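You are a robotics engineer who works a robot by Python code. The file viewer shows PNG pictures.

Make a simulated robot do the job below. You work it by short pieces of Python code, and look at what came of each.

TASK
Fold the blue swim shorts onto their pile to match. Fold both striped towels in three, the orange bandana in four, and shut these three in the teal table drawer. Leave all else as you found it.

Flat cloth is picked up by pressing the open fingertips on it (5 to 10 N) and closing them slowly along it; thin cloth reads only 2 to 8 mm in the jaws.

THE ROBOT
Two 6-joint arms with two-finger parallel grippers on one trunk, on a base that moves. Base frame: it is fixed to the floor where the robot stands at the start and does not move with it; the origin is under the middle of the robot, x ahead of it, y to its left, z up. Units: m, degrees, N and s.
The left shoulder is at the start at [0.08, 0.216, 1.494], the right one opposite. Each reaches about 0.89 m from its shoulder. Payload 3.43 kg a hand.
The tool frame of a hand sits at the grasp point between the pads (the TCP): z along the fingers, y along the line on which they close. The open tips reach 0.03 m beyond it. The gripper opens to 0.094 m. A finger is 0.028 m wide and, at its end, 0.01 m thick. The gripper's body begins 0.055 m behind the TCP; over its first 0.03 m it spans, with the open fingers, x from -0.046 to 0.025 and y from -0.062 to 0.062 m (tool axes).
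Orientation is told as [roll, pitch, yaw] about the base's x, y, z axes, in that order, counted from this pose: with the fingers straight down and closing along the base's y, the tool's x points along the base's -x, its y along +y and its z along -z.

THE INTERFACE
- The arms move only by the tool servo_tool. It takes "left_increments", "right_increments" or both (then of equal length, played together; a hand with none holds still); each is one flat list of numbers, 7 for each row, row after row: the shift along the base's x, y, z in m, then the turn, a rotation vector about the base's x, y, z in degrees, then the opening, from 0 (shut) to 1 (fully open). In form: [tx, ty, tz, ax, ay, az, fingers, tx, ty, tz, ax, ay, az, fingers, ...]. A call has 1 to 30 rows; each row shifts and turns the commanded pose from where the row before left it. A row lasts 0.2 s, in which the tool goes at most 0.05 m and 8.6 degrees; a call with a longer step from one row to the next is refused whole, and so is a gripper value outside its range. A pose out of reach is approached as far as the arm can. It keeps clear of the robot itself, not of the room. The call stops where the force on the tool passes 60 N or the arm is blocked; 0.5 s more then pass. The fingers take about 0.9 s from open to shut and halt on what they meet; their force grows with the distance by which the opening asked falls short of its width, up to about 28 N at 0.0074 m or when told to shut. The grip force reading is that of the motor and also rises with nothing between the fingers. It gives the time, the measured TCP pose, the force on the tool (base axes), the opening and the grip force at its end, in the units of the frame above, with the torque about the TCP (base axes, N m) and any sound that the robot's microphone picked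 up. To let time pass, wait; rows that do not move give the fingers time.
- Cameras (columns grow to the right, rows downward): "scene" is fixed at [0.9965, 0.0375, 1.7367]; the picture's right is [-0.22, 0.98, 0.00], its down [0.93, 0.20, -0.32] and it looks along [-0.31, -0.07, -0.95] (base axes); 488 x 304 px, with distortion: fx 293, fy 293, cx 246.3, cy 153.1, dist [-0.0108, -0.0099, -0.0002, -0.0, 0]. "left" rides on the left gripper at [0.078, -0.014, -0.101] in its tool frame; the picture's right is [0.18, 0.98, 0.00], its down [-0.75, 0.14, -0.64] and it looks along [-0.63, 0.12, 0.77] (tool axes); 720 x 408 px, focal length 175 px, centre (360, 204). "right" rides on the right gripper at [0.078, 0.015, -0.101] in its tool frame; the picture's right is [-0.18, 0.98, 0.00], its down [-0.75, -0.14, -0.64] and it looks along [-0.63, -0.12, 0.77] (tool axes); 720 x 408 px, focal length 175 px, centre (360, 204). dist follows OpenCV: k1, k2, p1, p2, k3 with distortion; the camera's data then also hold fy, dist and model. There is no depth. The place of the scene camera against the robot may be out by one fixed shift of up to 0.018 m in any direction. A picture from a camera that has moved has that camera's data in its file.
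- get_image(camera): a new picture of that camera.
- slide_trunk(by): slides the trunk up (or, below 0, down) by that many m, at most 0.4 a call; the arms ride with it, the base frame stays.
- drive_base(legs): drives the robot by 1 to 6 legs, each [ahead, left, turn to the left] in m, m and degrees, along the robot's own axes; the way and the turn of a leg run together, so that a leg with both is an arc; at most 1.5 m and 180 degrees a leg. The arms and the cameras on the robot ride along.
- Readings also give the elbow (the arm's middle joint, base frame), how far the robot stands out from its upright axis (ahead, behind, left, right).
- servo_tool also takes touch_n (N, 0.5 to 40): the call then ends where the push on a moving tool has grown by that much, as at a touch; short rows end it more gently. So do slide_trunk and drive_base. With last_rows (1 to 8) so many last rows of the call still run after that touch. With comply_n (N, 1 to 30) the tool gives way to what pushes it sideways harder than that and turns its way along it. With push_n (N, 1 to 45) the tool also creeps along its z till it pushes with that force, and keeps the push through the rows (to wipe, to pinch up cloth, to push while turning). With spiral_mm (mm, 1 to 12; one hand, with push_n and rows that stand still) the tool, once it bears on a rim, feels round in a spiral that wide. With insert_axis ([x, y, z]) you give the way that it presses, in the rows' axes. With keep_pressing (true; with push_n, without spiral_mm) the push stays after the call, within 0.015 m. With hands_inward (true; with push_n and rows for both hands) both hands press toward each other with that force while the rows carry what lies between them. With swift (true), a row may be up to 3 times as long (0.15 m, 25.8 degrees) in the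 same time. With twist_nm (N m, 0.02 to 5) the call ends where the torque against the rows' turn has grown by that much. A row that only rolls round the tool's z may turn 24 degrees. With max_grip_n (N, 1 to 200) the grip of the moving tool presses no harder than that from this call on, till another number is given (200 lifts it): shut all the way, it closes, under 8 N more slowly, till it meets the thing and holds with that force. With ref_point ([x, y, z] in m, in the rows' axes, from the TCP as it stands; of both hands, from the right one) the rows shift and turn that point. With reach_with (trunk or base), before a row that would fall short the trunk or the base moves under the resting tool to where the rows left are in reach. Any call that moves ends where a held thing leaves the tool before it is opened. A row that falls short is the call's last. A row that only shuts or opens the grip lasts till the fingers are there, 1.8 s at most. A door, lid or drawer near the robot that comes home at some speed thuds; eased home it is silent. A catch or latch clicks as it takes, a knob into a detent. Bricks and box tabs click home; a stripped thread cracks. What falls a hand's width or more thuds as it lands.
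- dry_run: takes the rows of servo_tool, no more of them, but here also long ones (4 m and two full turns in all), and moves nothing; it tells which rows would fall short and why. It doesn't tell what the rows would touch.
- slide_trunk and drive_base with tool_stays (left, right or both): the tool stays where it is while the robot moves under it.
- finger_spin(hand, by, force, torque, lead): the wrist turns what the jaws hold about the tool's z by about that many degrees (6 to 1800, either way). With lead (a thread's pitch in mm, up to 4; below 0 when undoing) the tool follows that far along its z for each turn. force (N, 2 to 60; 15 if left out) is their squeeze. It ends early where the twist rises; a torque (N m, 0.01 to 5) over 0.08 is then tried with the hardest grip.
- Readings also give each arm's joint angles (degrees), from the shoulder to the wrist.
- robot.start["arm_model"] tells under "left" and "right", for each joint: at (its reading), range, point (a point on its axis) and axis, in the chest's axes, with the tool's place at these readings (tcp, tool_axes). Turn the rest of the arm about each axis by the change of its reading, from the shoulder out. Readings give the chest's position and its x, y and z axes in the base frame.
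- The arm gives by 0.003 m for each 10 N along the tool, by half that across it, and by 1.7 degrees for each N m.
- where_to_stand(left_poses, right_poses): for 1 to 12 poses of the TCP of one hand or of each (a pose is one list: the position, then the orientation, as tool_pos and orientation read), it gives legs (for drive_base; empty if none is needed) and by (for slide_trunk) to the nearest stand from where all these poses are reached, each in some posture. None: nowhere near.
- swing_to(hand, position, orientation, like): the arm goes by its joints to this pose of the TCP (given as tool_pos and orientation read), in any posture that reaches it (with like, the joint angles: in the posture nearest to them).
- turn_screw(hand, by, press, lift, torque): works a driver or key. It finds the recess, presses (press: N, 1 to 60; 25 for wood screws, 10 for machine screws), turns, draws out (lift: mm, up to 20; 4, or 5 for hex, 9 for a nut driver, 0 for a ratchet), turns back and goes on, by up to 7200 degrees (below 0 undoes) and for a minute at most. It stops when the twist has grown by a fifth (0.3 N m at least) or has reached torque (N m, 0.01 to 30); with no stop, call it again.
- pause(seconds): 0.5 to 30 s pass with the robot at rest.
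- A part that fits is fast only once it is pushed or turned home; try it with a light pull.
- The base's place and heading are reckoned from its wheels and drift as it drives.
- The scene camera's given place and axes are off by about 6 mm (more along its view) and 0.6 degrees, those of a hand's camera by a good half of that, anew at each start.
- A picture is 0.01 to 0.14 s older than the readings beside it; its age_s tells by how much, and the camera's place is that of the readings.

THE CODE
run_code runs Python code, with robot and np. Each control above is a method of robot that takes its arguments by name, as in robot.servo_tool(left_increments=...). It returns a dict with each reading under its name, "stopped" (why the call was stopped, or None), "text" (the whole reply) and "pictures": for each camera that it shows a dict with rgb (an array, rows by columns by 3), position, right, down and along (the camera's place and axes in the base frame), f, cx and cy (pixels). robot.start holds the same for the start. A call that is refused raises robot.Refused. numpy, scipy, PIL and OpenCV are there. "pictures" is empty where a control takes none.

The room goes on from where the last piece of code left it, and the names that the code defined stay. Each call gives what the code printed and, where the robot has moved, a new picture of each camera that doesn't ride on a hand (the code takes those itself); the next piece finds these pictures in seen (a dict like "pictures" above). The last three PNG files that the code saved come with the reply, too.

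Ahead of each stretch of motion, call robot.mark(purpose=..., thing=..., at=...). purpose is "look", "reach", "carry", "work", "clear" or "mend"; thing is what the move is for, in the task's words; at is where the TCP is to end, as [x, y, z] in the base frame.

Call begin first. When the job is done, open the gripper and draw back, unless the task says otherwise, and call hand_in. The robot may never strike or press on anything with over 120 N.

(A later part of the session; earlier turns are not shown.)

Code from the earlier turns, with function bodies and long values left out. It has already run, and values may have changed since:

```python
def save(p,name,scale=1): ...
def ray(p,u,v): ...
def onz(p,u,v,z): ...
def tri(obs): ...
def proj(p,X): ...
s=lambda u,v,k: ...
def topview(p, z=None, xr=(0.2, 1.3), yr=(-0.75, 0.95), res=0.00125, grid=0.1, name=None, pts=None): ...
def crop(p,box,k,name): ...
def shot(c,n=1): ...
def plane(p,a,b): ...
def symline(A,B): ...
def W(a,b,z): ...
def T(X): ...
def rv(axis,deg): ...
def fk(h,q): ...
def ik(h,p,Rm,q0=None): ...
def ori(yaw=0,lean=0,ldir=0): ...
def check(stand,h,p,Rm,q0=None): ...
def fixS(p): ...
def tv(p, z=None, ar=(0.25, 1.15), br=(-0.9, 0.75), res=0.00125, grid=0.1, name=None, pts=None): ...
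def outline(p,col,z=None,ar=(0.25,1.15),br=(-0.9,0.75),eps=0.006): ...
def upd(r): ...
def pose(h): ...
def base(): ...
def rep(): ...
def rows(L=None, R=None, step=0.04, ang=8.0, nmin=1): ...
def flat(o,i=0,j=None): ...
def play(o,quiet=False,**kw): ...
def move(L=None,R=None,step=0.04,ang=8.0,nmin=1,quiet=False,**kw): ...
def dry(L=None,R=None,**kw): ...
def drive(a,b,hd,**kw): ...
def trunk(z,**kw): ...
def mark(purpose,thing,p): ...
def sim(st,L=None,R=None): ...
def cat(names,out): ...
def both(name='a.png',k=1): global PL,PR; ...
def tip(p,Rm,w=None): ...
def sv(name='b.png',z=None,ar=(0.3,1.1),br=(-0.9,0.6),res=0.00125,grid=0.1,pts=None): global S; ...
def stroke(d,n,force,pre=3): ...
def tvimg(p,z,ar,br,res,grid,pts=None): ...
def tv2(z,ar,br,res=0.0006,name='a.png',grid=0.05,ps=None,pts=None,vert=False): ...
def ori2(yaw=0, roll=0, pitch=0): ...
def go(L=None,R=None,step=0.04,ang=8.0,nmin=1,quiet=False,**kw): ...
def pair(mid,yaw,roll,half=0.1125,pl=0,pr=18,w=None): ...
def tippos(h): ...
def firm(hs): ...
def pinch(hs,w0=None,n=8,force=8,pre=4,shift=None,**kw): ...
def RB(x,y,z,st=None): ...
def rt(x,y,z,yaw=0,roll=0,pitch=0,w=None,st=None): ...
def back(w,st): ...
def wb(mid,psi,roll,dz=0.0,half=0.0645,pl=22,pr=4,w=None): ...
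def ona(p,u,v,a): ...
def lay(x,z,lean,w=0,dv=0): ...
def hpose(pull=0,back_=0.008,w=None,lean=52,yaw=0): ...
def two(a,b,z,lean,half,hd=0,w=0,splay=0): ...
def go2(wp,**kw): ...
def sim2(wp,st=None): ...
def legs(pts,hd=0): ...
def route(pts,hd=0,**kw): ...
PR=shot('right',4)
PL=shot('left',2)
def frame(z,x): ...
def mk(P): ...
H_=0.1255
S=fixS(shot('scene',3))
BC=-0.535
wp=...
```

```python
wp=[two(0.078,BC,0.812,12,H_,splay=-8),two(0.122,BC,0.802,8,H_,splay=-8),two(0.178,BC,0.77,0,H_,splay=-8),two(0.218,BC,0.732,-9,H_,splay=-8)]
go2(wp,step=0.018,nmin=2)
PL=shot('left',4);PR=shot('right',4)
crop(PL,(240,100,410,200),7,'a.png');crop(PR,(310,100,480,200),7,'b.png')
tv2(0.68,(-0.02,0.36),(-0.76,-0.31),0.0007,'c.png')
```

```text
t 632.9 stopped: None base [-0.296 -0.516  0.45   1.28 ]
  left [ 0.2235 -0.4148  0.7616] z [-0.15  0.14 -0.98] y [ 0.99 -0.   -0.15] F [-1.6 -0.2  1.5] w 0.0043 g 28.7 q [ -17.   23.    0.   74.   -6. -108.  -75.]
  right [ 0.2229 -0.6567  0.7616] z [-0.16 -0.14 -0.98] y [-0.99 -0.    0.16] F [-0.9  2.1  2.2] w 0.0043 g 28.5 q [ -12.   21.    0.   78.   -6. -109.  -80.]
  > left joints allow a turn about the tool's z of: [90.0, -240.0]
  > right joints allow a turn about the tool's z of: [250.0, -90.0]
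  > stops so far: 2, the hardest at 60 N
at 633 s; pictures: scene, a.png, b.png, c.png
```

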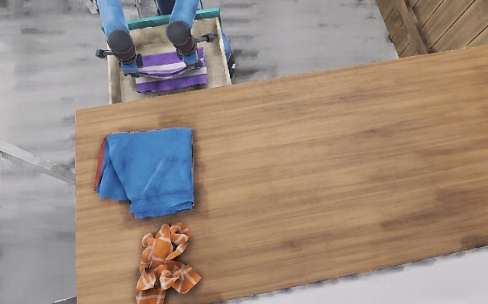

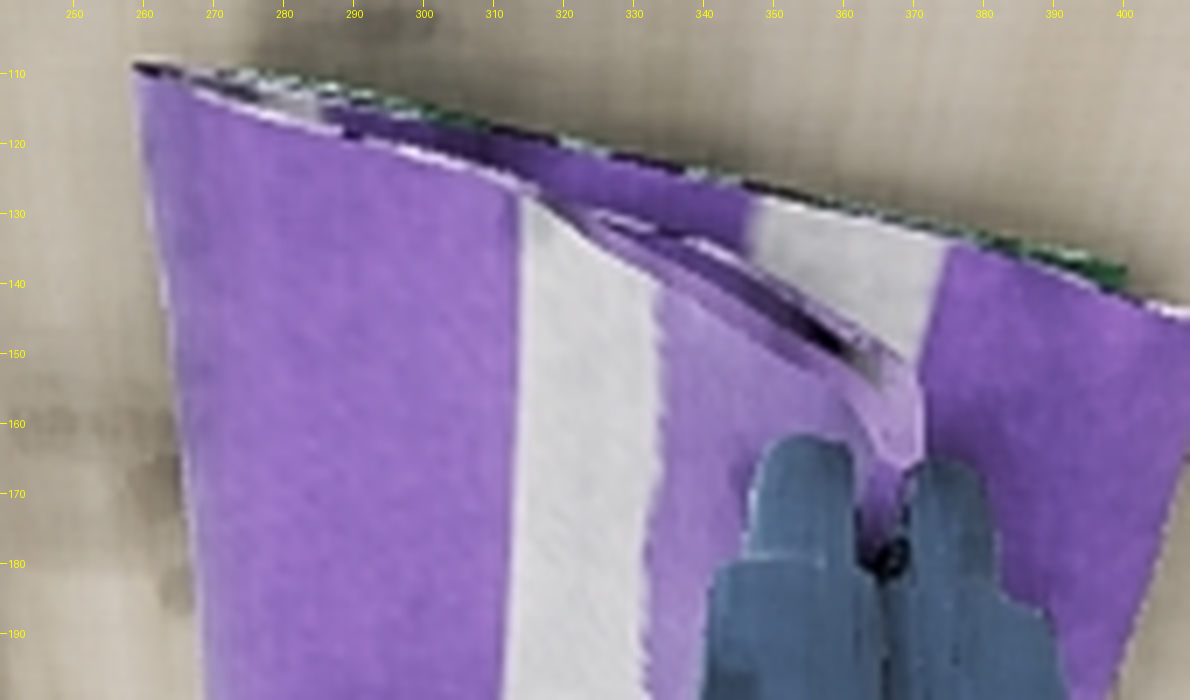

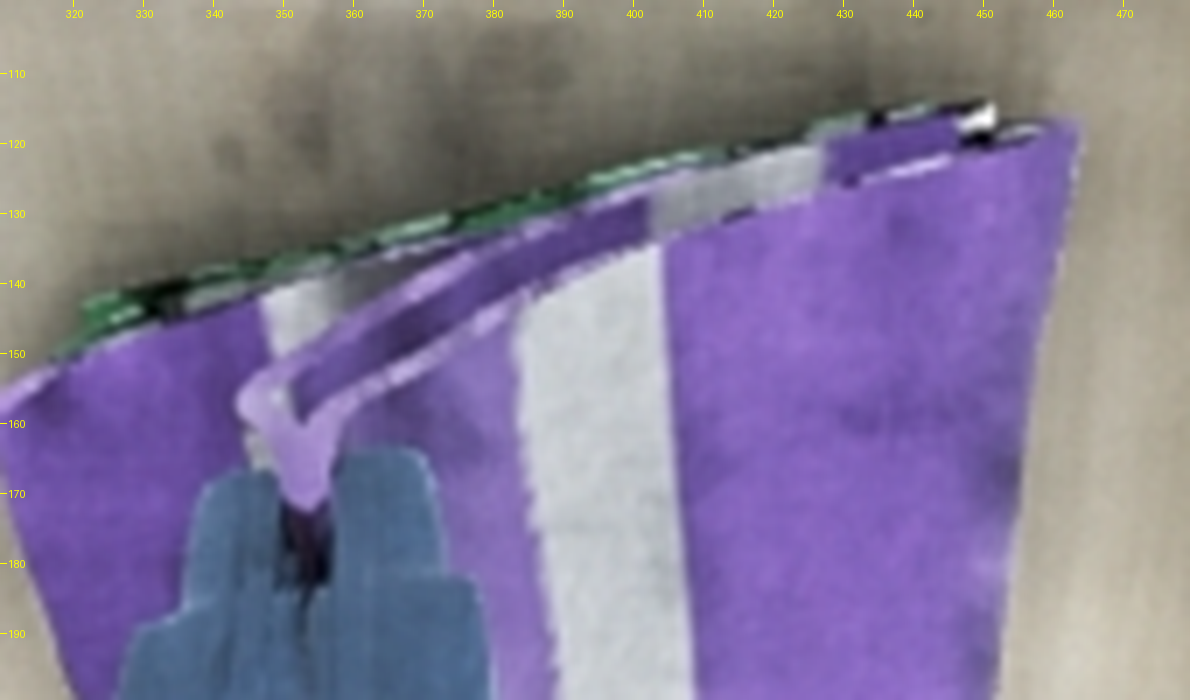

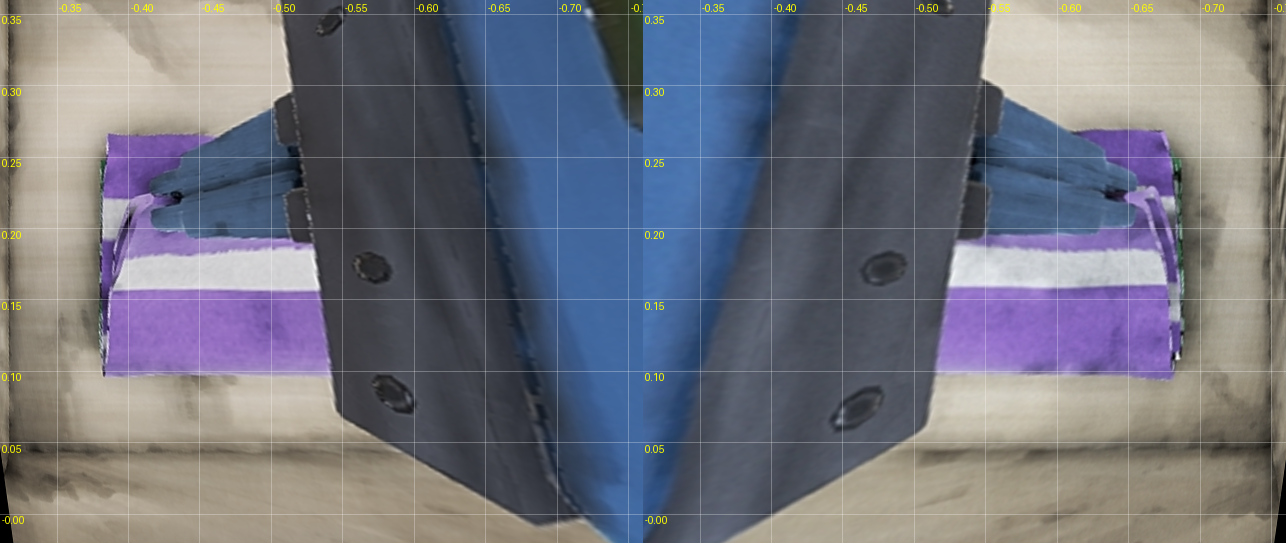

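```python
wp=[two(0.236,BC,0.712,-14,H_,splay=-8),two(0.246,BC,0.691,-16,H_,splay=-8)]
go2(wp,step=0.012,nmin=2,touch_n=12)
mark('clear','purple striped towel',(0.19,-0.41,0.89))
wp=[two(0.261,BC,0.692,-11,H_,w=0.036,splay=-8),two(0.282,BC,0.692,0,H_,w=0.04,splay=-8),two(0.276,BC,0.735,3,H_,w=0.045,splay=-8),two(0.19,BC,0.86,17,0.13,w=0.06,splay=-4)]
go2(wp,step=0.03,nmin=3)
both('h.png',1.5)
sv('s.png',0.68,(-0.1,0.45),(-0.8,-0.25),0.0007,0.05)
tv2(0.68,(-0.02,0.36),(-0.76,-0.31),0.0007,'a.png')
```

```text
t 636.3 stopped: None base [-0.296 -0.516  0.45   1.28 ]
  left [ 0.2533 -0.4137  0.7199] z [-0.27  0.14 -0.95] y [ 0.96 -0.   -0.27] F [-2.5  1.2  1.5] w 0.0043 g 27.8 q [-15.  35.   0.  45.  -4. -98. -76.]
  right [ 0.2544 -0.6559  0.7197] z [-0.27 -0.14 -0.95] y [-0.96 -0.    0.28] F [-0.8  0.1  3.4] w 0.0043 g 28.2 q [-11.  33.   0.  50.  -5. -99. -80.]
  > left joints allow a turn about the tool's z of: [90.0, -240.0]
  > right joints allow a turn about the tool's z of: [250.0, -90.0]
  > stops so far: 2, the hardest at 60 N
t 639.9 stopped: None base [-0.296 -0.516  0.45   1.28 ]
  left [ 0.1814 -0.4073  0.8883] z [ 0.29  0.07 -0.95] y [0.96 0.   0.29] F [0.2 2.  0.5] w 0.0605 g 0.0 q [ -20.    7.    0.  119.  -10. -111.  -75.]
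  right [ 0.1811 -0.6627  0.8892] z [ 0.29 -0.07 -0.95] y [-0.96  0.01 -0.29] F [ 0.9 -1.2  1.1] w 0.0608 g 0.1 q [ -14.    5.    0.  122.   -8. -111.  -79.]
  > left joints allow a turn about the tool's z of: [90.0, -240.0]
  > right joints allow a turn about the tool's z of: [250.0, -90.0]
  > stops so far: 2, the hardest at 60 N
at 640 s; pictures: scene, h.png, s.png, a.png
```

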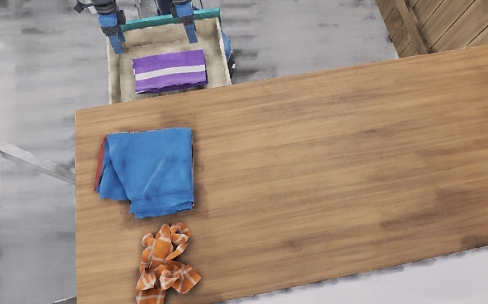

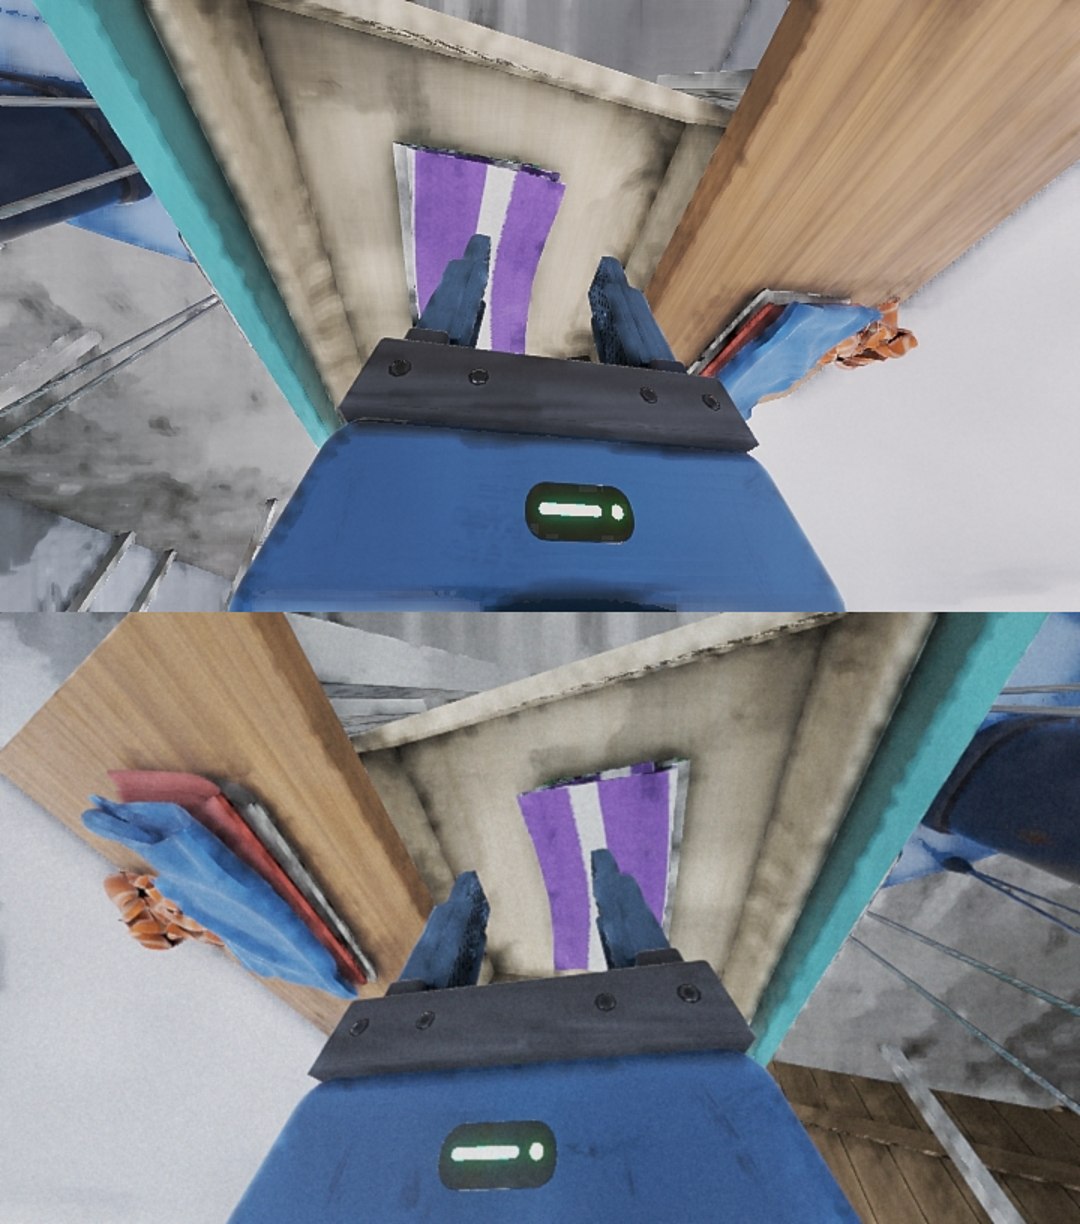

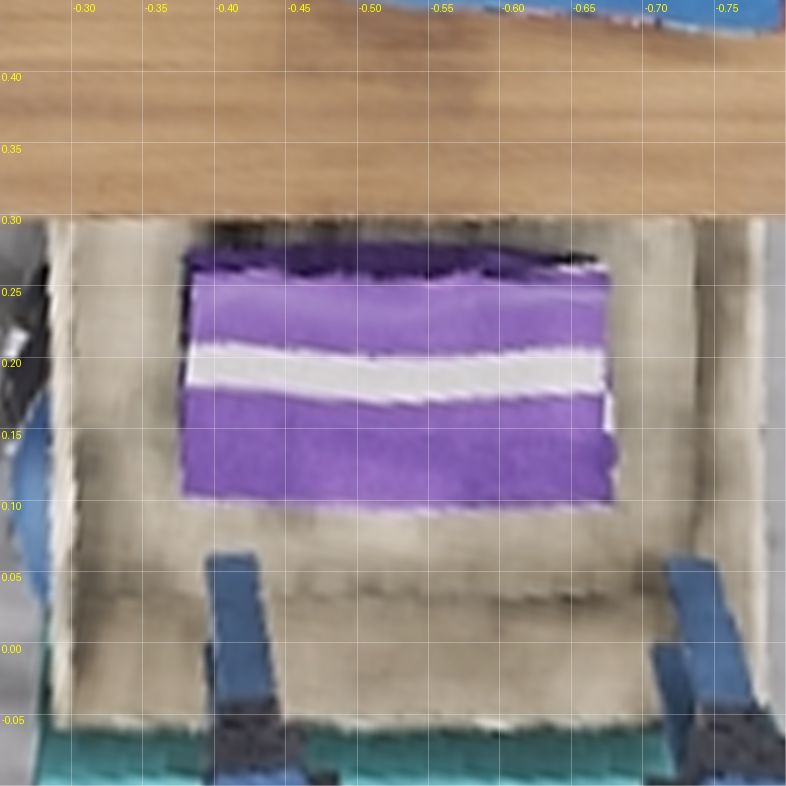

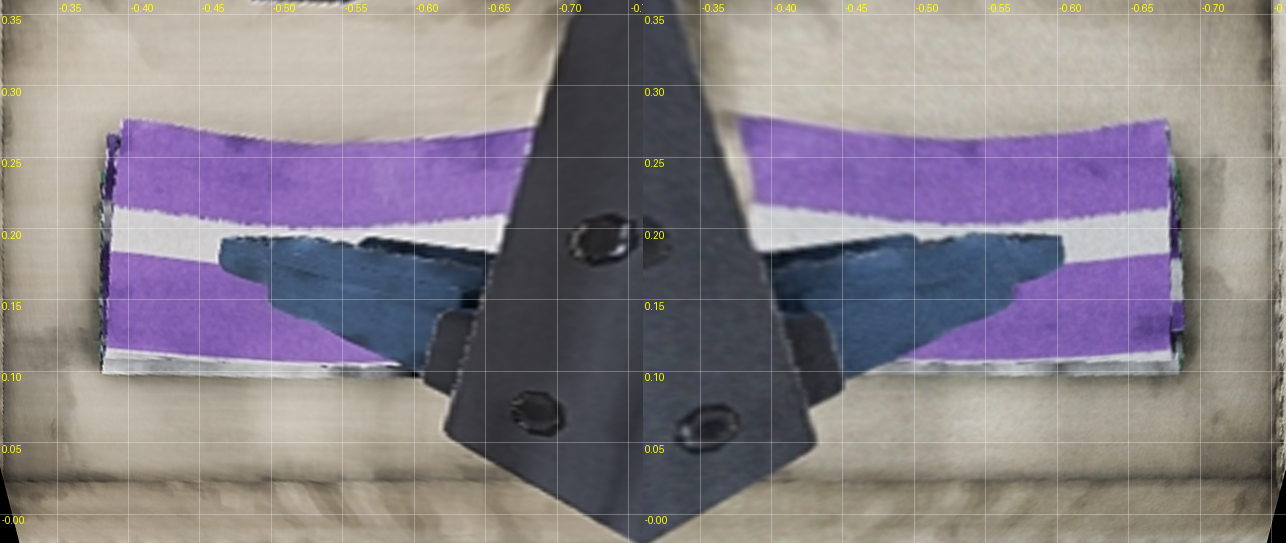

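```python
S=fixS(shot('scene',10))
crop(S,(125,212,215,304),12,'c.png')
tv(S,0.81,(0.76,1.1),(-0.75,-0.42),0.0004,0.05,'s.png',None)
print(T(onz(S,202,278,0.803)).round(3))
```

```text
[ 1.001 -0.481  0.803]
at 640 s; pictures: c.png, s.png
```

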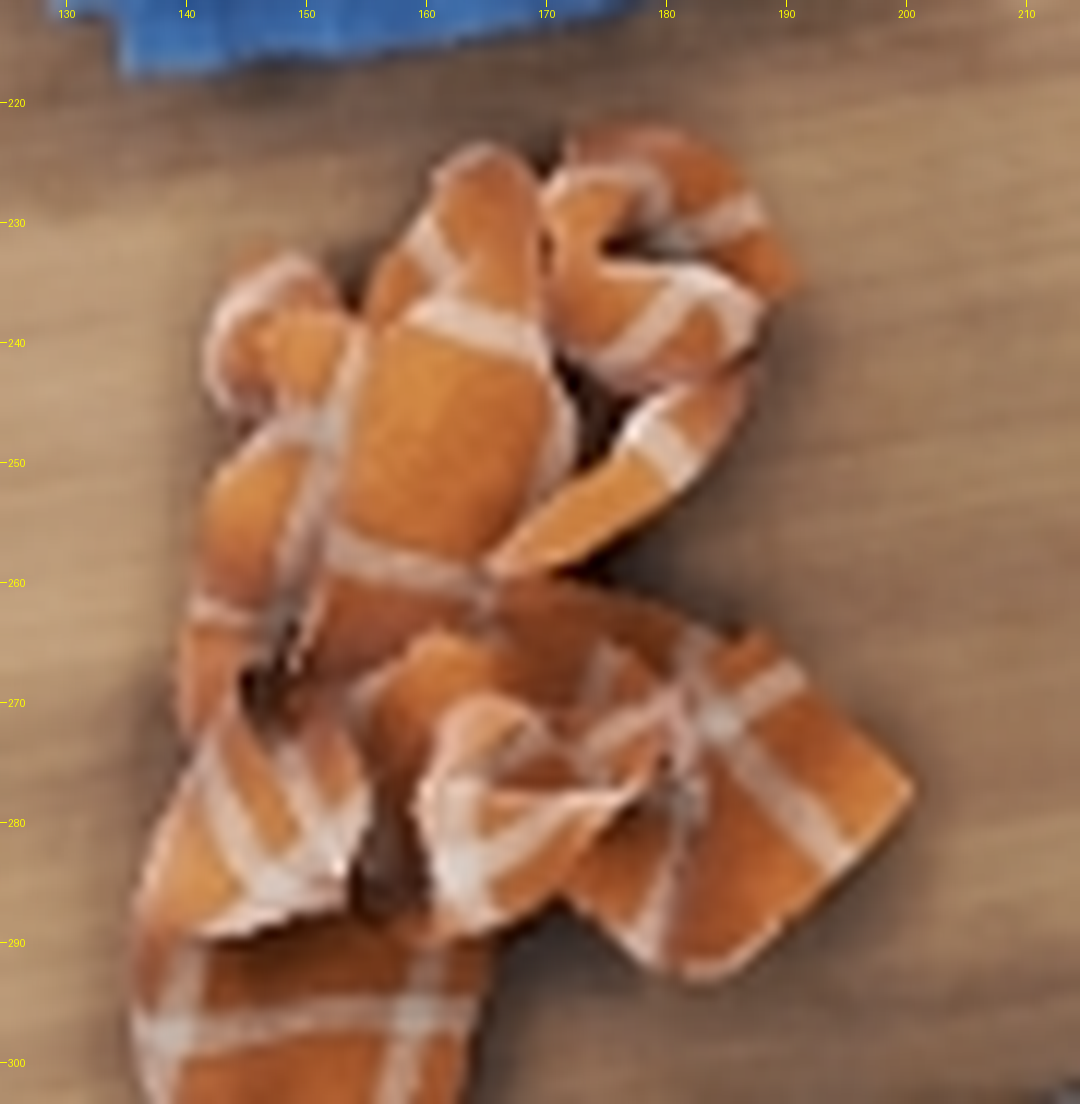

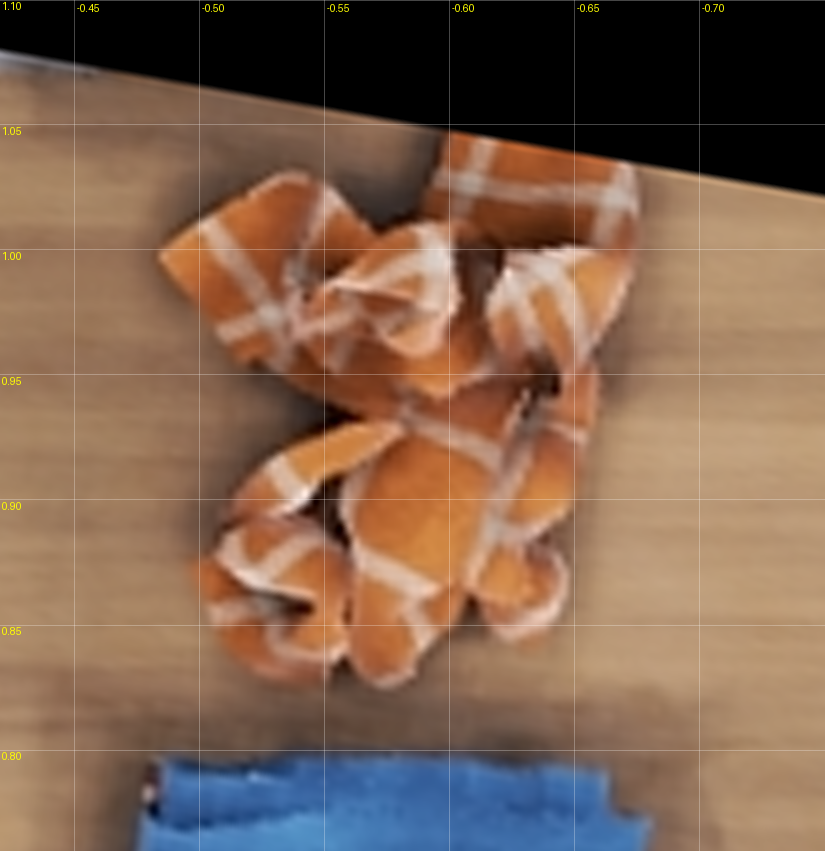

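```python
st=(0.175,-0.06,15,1.34)
sim(st,None,[tip((0.98,-0.505,0.803),ori2(-20,0,25)),tip((0.875,-0.51,0.803),ori2(-20,0,10)),tip((0.92,-0.44,0.92),ori2(-20,0,25))])
mark('reach','orange bandana',(0.9,-0.45,0.95))
trunk(1.36)
route([(-0.29,-0.04,0),(0.175,-0.055,15)])
print(base())
```

```text
right [ 0.968 -0.501  0.83 ] [ 36.  56.   0.  12.   1. -42.  -1.] err 0.0138 elbow [ 0.61 -0.36  1.17]
right [ 0.87  -0.508  0.833] [ 40.  62.   0.   2.   1. -57.  -6.] err 0.0166 elbow [ 0.61 -0.39  1.2 ]
right [ 0.908 -0.436  0.947] [ 32.  71.   0.   2.  -2. -63.   4.] err 0.0778 elbow [ 0.65 -0.35  1.26]
t 641.5 stopped: None base [-0.296 -0.516  0.45   1.36 ]
  left [ 0.1819 -0.4072  0.9684] z [ 0.29  0.07 -0.95] y [0.96 0.   0.29] F [1.3 1.6 1.6] w 0.0605 g 0.0 q [ -20.    8.    0.  119.  -10. -111.  -75.]
  right [ 0.1811 -0.6631  0.9686] z [ 0.29 -0.07 -0.95] y [-0.96  0.01 -0.29] F [ 0.8 -0.4 -0.2] w 0.0608 g 0.0 q [ -13.    5.    0.  122.   -8. -111.  -79.]
  > stops so far: 2, the hardest at 60 N
t 648.4 stopped: None base [ 0.165 -0.039 16.15   1.36 ]
  left [0.6011 0.1969 0.9686] z [ 0.26  0.14 -0.95] y [0.92 0.26 0.29] F [0.8 1.2 1.1] w 0.0605 g 0.0 q [ -20.    8.    0.  119.  -10. -111.  -75.]
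  right [ 0.6691 -0.0496  0.969 ] z [ 0.3   0.01 -0.95] y [-0.92 -0.25 -0.29] F [-0.1 -0.2  1.5] w 0.0608 g 0.0 q [ -14.    6.    0.  122.   -8. -111.  -79.]
  > stops so far: 2, the hardest at 60 N
[ 0.1649 -0.0388 16.15    1.36  ]
at 648 s; pictures: scene
```

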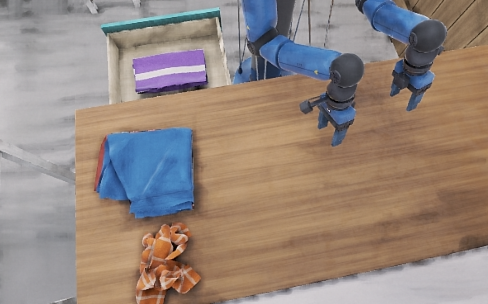

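```python
rep()
b0=base()
for zc in (1.36,1.28,1.21):
    st=(b0[0],b0[1],b0[2],zc); print('trunk',zc)
    sim(st,None,[tip((0.80,-0.36,0.93),ori2(-22,0,20)),tip((0.87,-0.45,0.91),ori2(-25,0,25)),tip((0.875,-0.51,0.803),ori2(-25,0,15)),tip((0.98,-0.505,0.803),ori2(-22,0,27))])
```

```text
t 648.4 stopped: None base [ 0.165 -0.039 16.15   1.36 ]
  left [0.6011 0.1969 0.9686] z [ 0.26  0.14 -0.95] y [0.92 0.26 0.29] F [0.8 1.2 1.1] w 0.0605 g 0.0 q [ -20.    8.    0.  119.  -10. -111.  -75.]
  right [ 0.6691 -0.0496  0.969 ] z [ 0.3   0.01 -0.95] y [-0.92 -0.25 -0.29] F [-0.1 -0.2  1.5] w 0.0608 g 0.0 q [ -14.    6.    0.  122.   -8. -111.  -79.]
  > stops so far: 2, the hardest at 60 N
trunk 1.36
right [ 0.79  -0.356  0.958] [  30.   17.    0.  102.   -3. -100.    7.] err 0.0 elbow [ 0.44 -0.26  1.03]
right [ 0.859 -0.445  0.937] [ 37.  27.   0.  81.  -2. -84.   4.] err 0.0 elbow [ 0.49 -0.3   1.06]
right [ 0.868 -0.507  0.832] [ 43.  43.   0.  38.   0. -65.  -2.] err 0.0 elbow [ 0.55 -0.35  1.12]
right [ 0.967 -0.5    0.83 ] [ 39.  54.   0.  12.   0. -36.  -1.] err 0.0298 elbow [ 0.59 -0.34  1.18]
trunk 1.28
right [ 0.79  -0.356  0.958] [  30.   24.    0.  109.   -3. -113.    6.] err 0.0 elbow [ 0.47 -0.27  0.96]
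right [ 0.859 -0.445  0.937] [ 37.  32.   0.  89.  -2. -96.   3.] err 0.0 elbow [ 0.51 -0.3   0.99]
right [ 0.868 -0.507  0.832] [ 43.  40.   0.  58.   0. -82.  -2.] err 0.0 elbow [ 0.53 -0.34  1.03]
right [ 0.967 -0.5    0.83 ] [ 39.  58.   0.  20.   0. -50.  -1.] err 0.0 elbow [ 0.6  -0.35  1.12]
trunk 1.21
right [ 0.79  -0.356  0.958] [  30.   27.    0.  114.   -3. -115.    6.] err 0.0275 elbow [ 0.49 -0.27  0.9 ]
right [ 0.859 -0.445  0.937] [  37.   37.    0.   94.   -2. -106.    3.] err 0.0 elbow [ 0.53 -0.31  0.94]
right [ 0.868 -0.507  0.832] [ 43.  41.   0.  67.   0. -94.  -2.] err 0.0 elbow [ 0.54 -0.34  0.96]
right [ 0.967 -0.5    0.83 ] [ 39.  52.   0.  44.   0. -69.  -1.] err 0.0 elbow [ 0.59 -0.34  1.02]
at 648 s; pictures: none, as the robot has not moved
```

```python
mark('reach','orange bandana',(0.93,-0.48,0.94))
L=[tip((0.63,0.20,0.99),ori2(-78,24,0),0.06),tip((0.66,0.20,1.04),ori2(-80,32,0),0.06)]
R=[tip((0.80,-0.26,0.98),ori2(40,-12,16),0.07),tip((0.93,-0.475,1.0),ori2(-22,0,27),0.08)]
go(L,R,quiet=True)
trunk(1.27)
PR=shot('right',4); S=fixS(shot('scene',3))
save(PR,'h.png',1.5)
tv2(0.81,(0.78,1.08),(-0.72,-0.42),0.0005,'a.png',ps=[PR,S])
crop(PR,(230,30,520,240),4,'b.png')
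```

```text
t 653.7 stopped: None base [ 0.165 -0.039 16.05   1.27 ]
  left [0.6428 0.1968 0.9763] z [ 0.52  0.09 -0.85] y [0.83 0.14 0.53] F [1.4 2.8 1.3] w 0.0605 g 0.1 q [ -18.   14.    0.  127.   -7. -109.  -82.]
  right [ 0.9159 -0.4704  0.9375] z [ 0.42 -0.17 -0.89] y [ 0.38  0.93 -0.  ] F [0.9 0.5 1. ] w 0.0792 g 0.1 q [ 38.  40.   0.  75.  -0. -88.   0.]
  > stops so far: 2, the hardest at 60 N
at 654 s; pictures: scene, h.png, a.png, b.png
```

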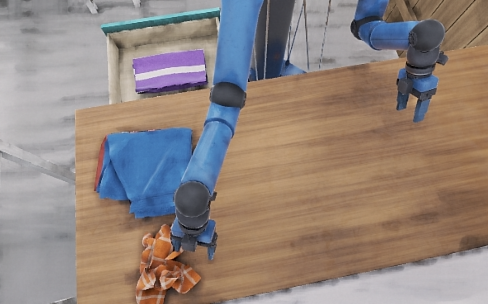

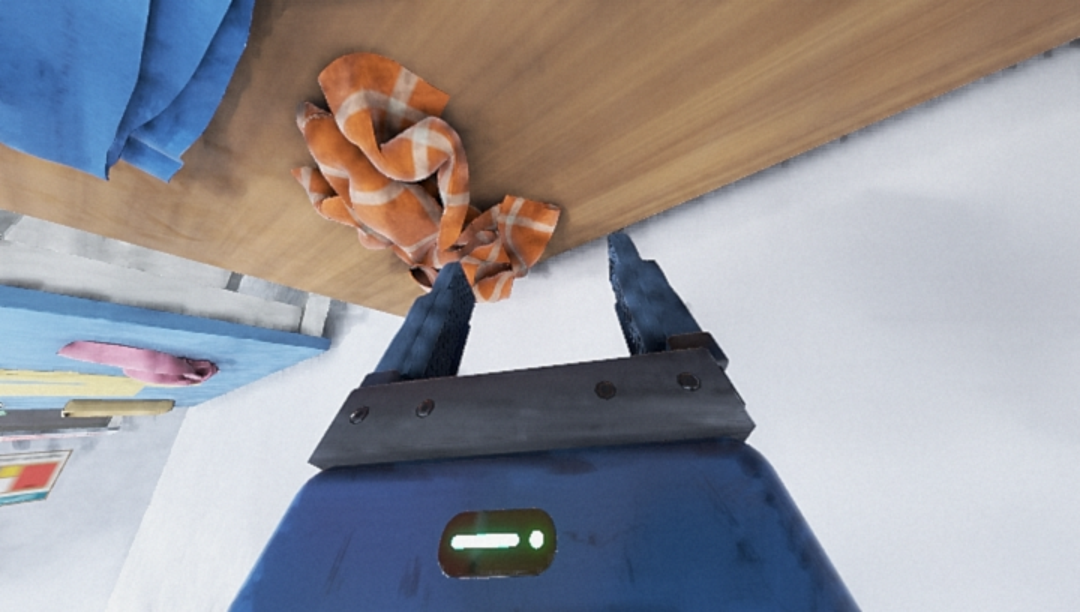

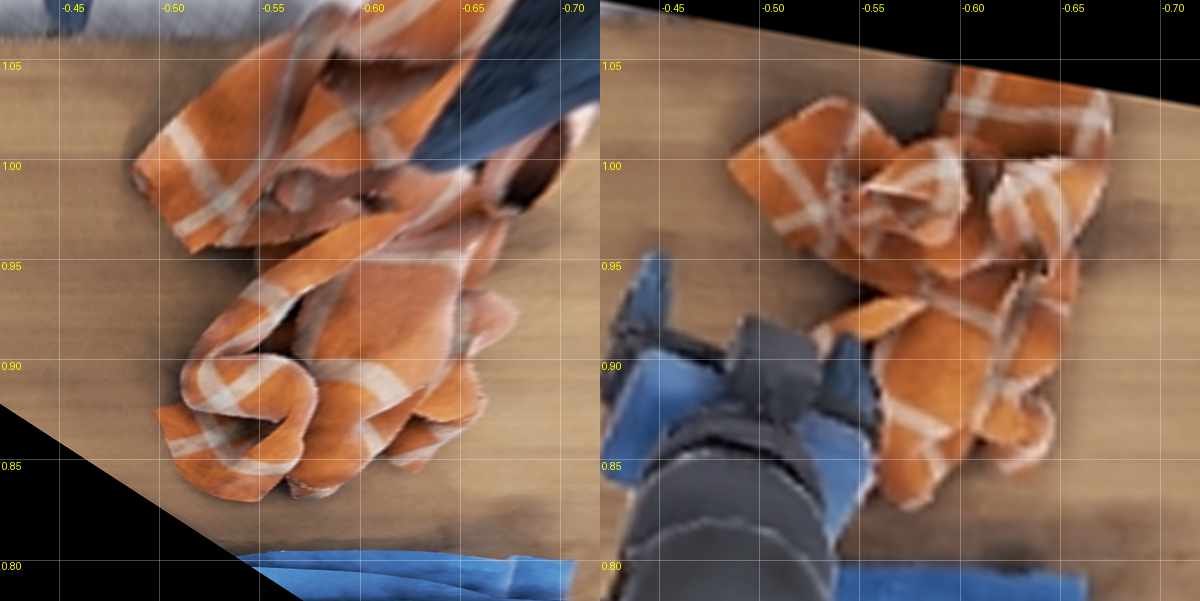

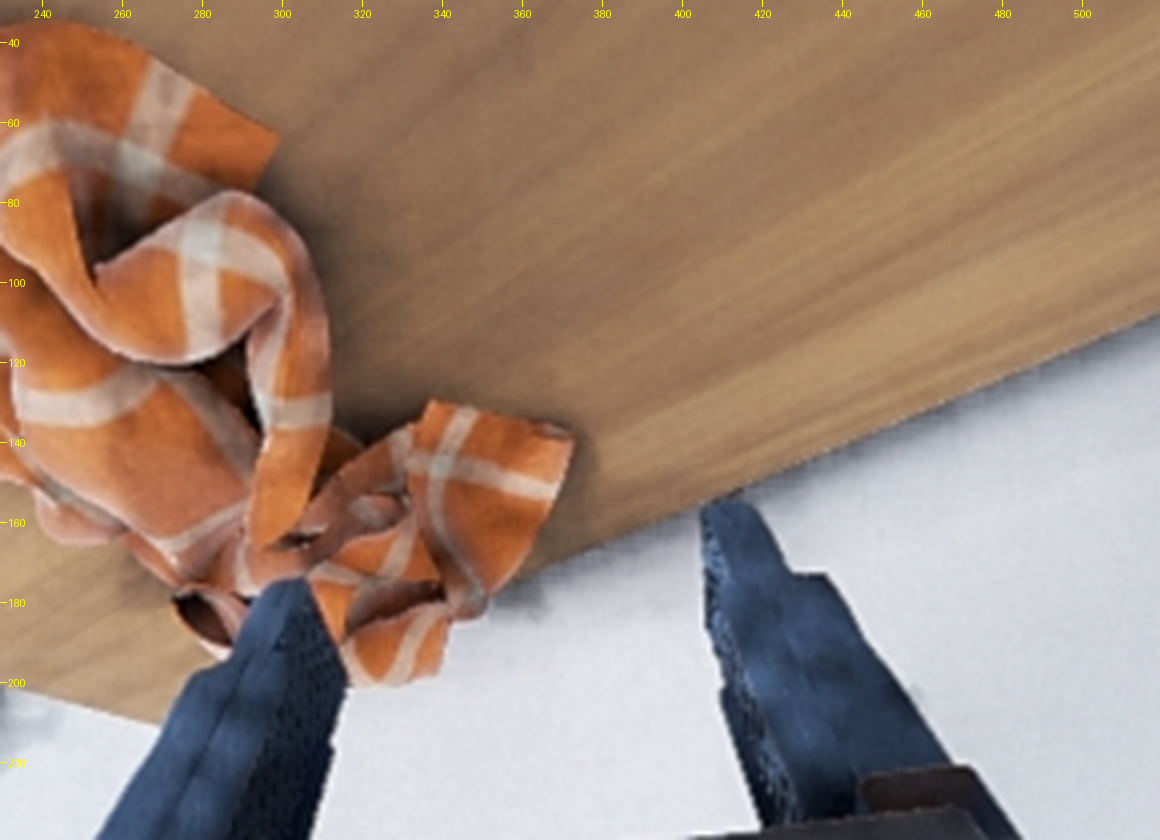

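```python
S0=S
for n,o in [('K1',[(PR,373,139),(S,201,277)]),('K1b',[(PR,337,130),(S,187.5,264)]),('cross',[(PR,340,146),(S,184,271.5)]),('line end',[(PR,367,152),(S,194.5,283)]),('top',[(PR,349,182),(S,183,293)])]:
    X,e=tri(o);print(n,T(X).round(3),e)
print('K2',T(onz(PR,299,63,0.802)).round(3),T(onz(PR,268,45,0.802)).round(3),T(onz(PR,240,34,0.802)).round(3))
crop(PR,(310,115,390,200),12,'a.png'); crop(PR,(195,25,325,135),8,'b.png')
```

```text
K1 [ 0.997 -0.484  0.81 ] [0.0017, 0.0017]
K1b [ 0.955 -0.517  0.809] [0.0001, 0.0001]
cross [ 0.974 -0.528  0.817] [0.0005, 0.0005]
line end [ 1.01  -0.503  0.816] [0.0007, 0.0007]
top [ 1.024 -0.539  0.846] [0.0083, 0.0083]
K2 [ 0.877 -0.5    0.802] [ 0.853 -0.511  0.802] [ 0.837 -0.523  0.802]
at 654 s; pictures: a.png, b.png
```

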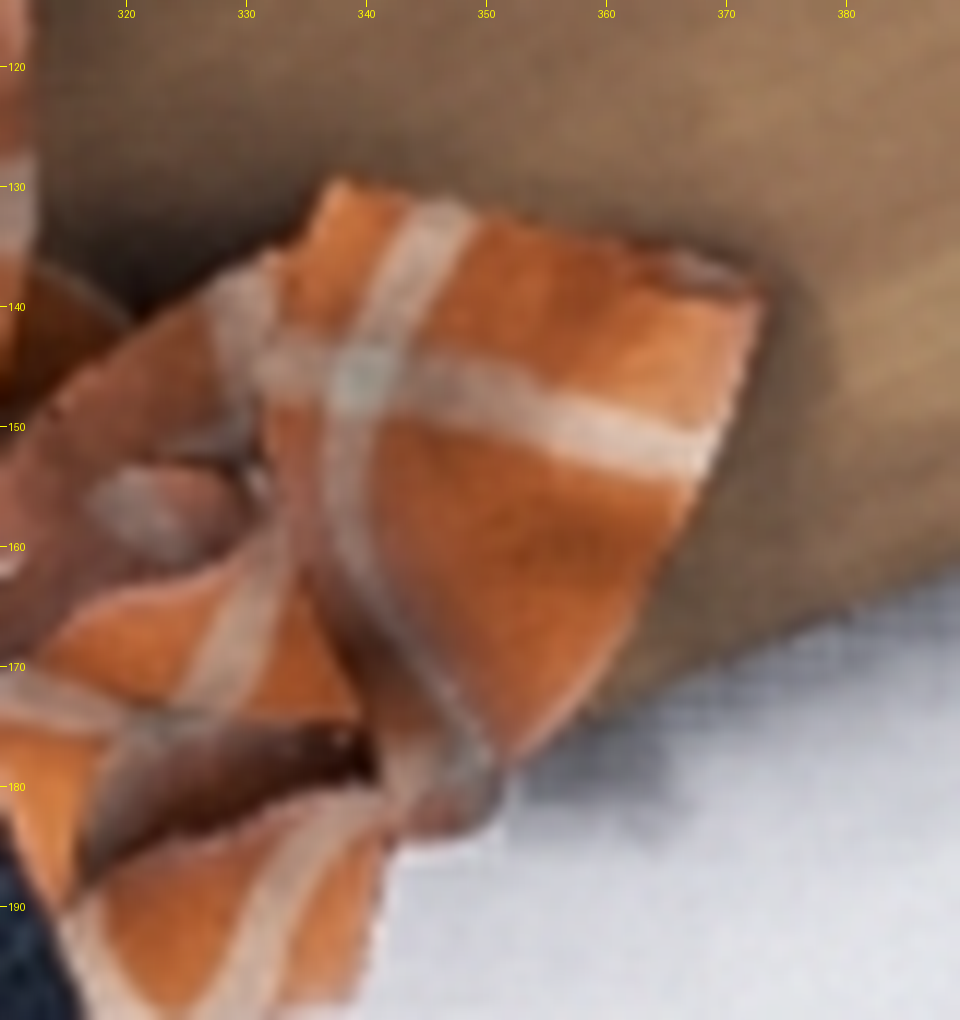

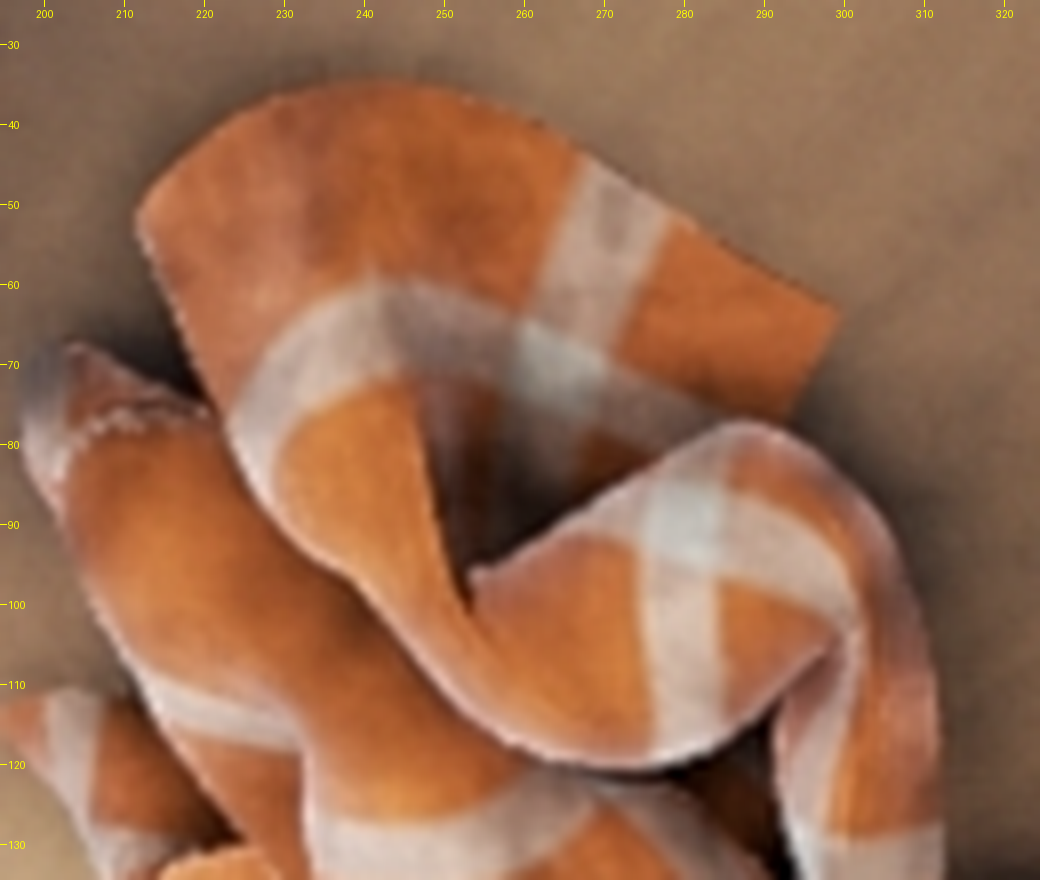

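```python
mark('reach','orange bandana',(0.856,-0.513,0.832))
Rk=ori2(-60,0,27)
c=np.array([0.8625,-0.5245,0.808])
R=[tip(c+[-0.018,0.03,0.045],Rk,0.042),tip(c+[-0.004,0.007,0.008],Rk,0.042),tip(c+[0,0,0.002],Rk,0.042)]
sim(base(),None,R)
go(None,R,step=0.025,nmin=2)
PR=shot('right',2); crop(PR,(260,90,460,240),5,'a.png'); print(tippos('right'))
```

```text
right [ 0.838 -0.483  0.88 ] [ 36.  30.   0.  82. -17. -91.  37.] err 0.0 elbow [ 0.5  -0.3   0.98]
right [ 0.852 -0.506  0.843] [ 38.  32.   0.  71. -16. -82.  37.] err 0.0 elbow [ 0.51 -0.31  0.98]
right [ 0.856 -0.513  0.837] [ 38.  34.   0.  69. -16. -81.  37.] err 0.0 elbow [ 0.51 -0.31  0.99]
t 656.0 stopped: None base [ 0.165 -0.039 16.05   1.27 ]
  left [0.6429 0.1967 0.976 ] z [ 0.52  0.09 -0.85] y [0.84 0.14 0.53] F [1.3 2.8 1.5] w 0.0605 g 0.0 q [ -18.   14.    0.  127.   -7. -109.  -82.]
  right [ 0.8552 -0.5123  0.8364] z [ 0.23 -0.39 -0.89] y [0.87 0.5  0.  ] F [-2.8  1.7  3.5] w 0.0421 g 0.1 q [ 39.  33.   0.  70. -16. -81.  37.]
  > right joints allow a turn about the tool's z of: [130.0, -210.0]
  > stops so far: 2, the hardest at 60 N
[ 0.8621 -0.524   0.8096]
at 656 s; pictures: scene, a.png
```

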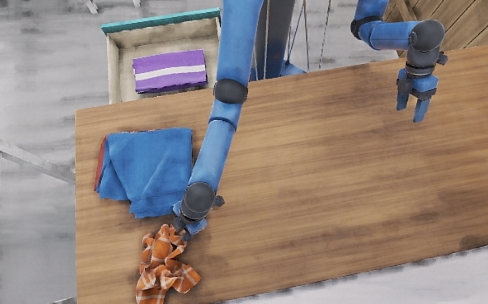

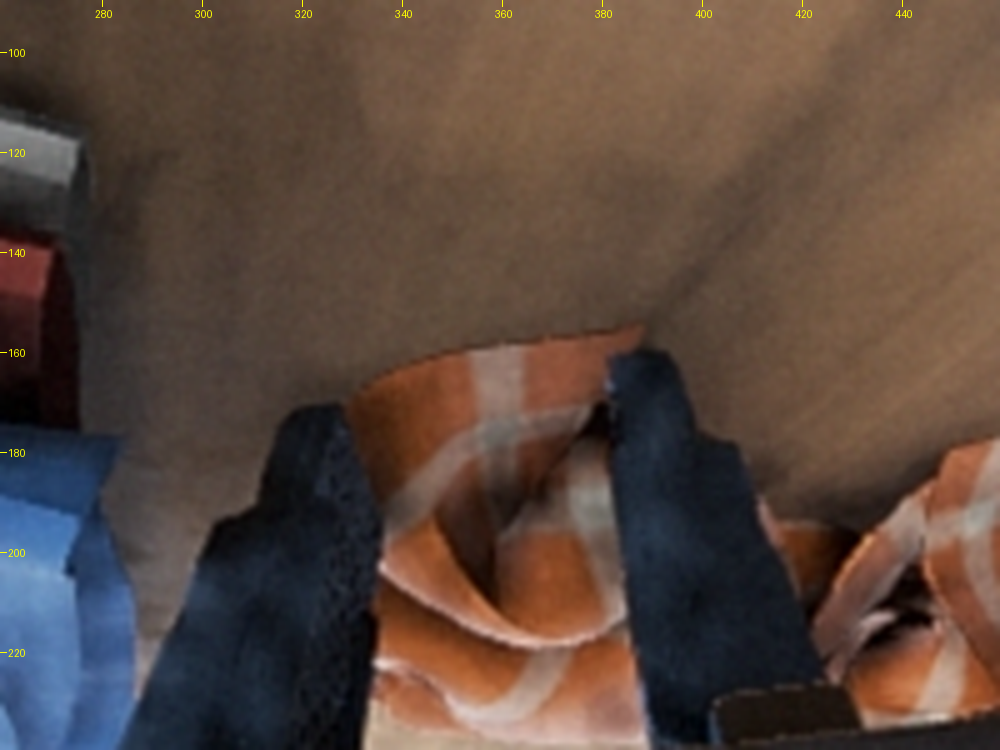

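```python
g0=0.034/0.094
o={'right':[[0,0,0,0,0,0,g0]]*4+[[0,0,0,0,0,0,g0*(1-(k+1)/7)] for k in range(7)]+[[0,0,0,0,0,0,0]]*2}
play(o,push_n=7)
PR=shot('right',2); crop(PR,(260,90,460,240),5,'a.png'); print(tippos('right'))
```

```text
t 664.4 stopped: None base [ 0.165 -0.039 16.05   1.27 ]
  left [0.6424 0.1971 0.9762] z [ 0.52  0.09 -0.85] y [0.83 0.14 0.53] F [0.7 2.7 1.2] w 0.0605 g 0.2 q [ -18.   14.    0.  127.   -7. -109.  -82.]
  right [ 0.8564 -0.5139  0.8334] z [ 0.23 -0.39 -0.89] y [0.87 0.5  0.  ] F [-2.5 -0.2  6.9] w 0.0036 g 3.7 q [ 39.  33.   0.  69. -16. -80.  37.]
  > right joints allow a turn about the tool's z of: [130.0, -210.0]
  > stops so far: 2, the hardest at 60 N
[ 0.8634 -0.5257  0.8067]
at 664 s; pictures: scene, a.png
```

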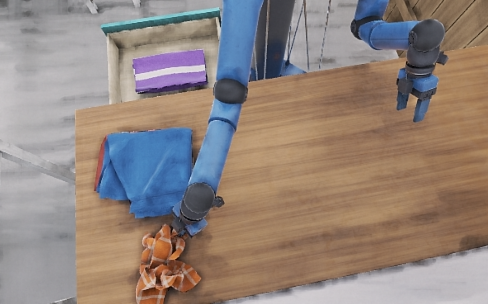

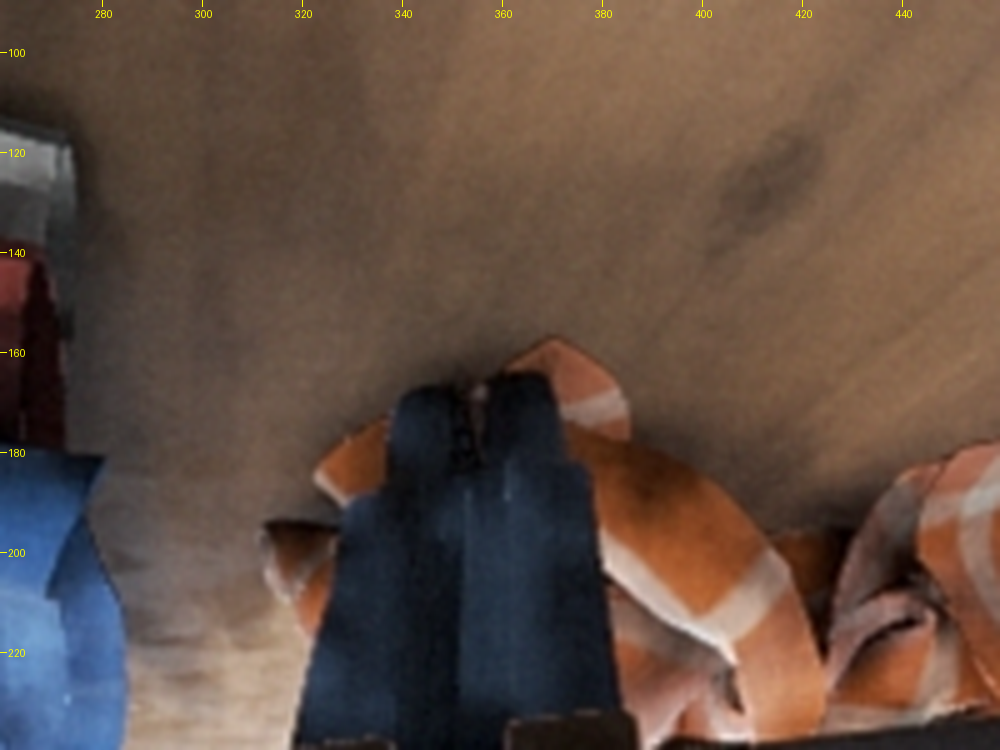

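```python
mark('carry','orange bandana',(0.85,-0.2,1.2))
R=[tip((0.863,-0.521,0.83),Rk,0),tip((0.885,-0.45,0.93),ori2(-50,0,27),0)]
go(None,R,step=0.02,nmin=2)
PR=shot('right',2); save(PR,'a.png',1.5); S=fixS(shot('scene',3)); crop(S,(110,190,260,304),7,'c.png')
```

```text
t 667.3 stopped: None base [ 0.165 -0.039 16.05   1.27 ]
  left [0.6428 0.1968 0.976 ] z [ 0.52  0.09 -0.85] y [0.83 0.14 0.53] F [1.  2.8 1.6] w 0.0605 g 0.0 q [ -18.   14.    0.  127.   -7. -109.  -82.]
  right [ 0.8775 -0.441   0.9535] z [ 0.28 -0.35 -0.89] y [ 0.77  0.64 -0.01] F [-1.3 -0.2  0.4] w 0.0022 g 27.9 q [ 32.  36.   0.  85. -15. -99.  29.]
  > right joints allow a turn about the tool's z of: [140.0, -200.0]
  > stops so far: 2, the hardest at 60 N
at 667 s; pictures: scene, a.png, c.png
```

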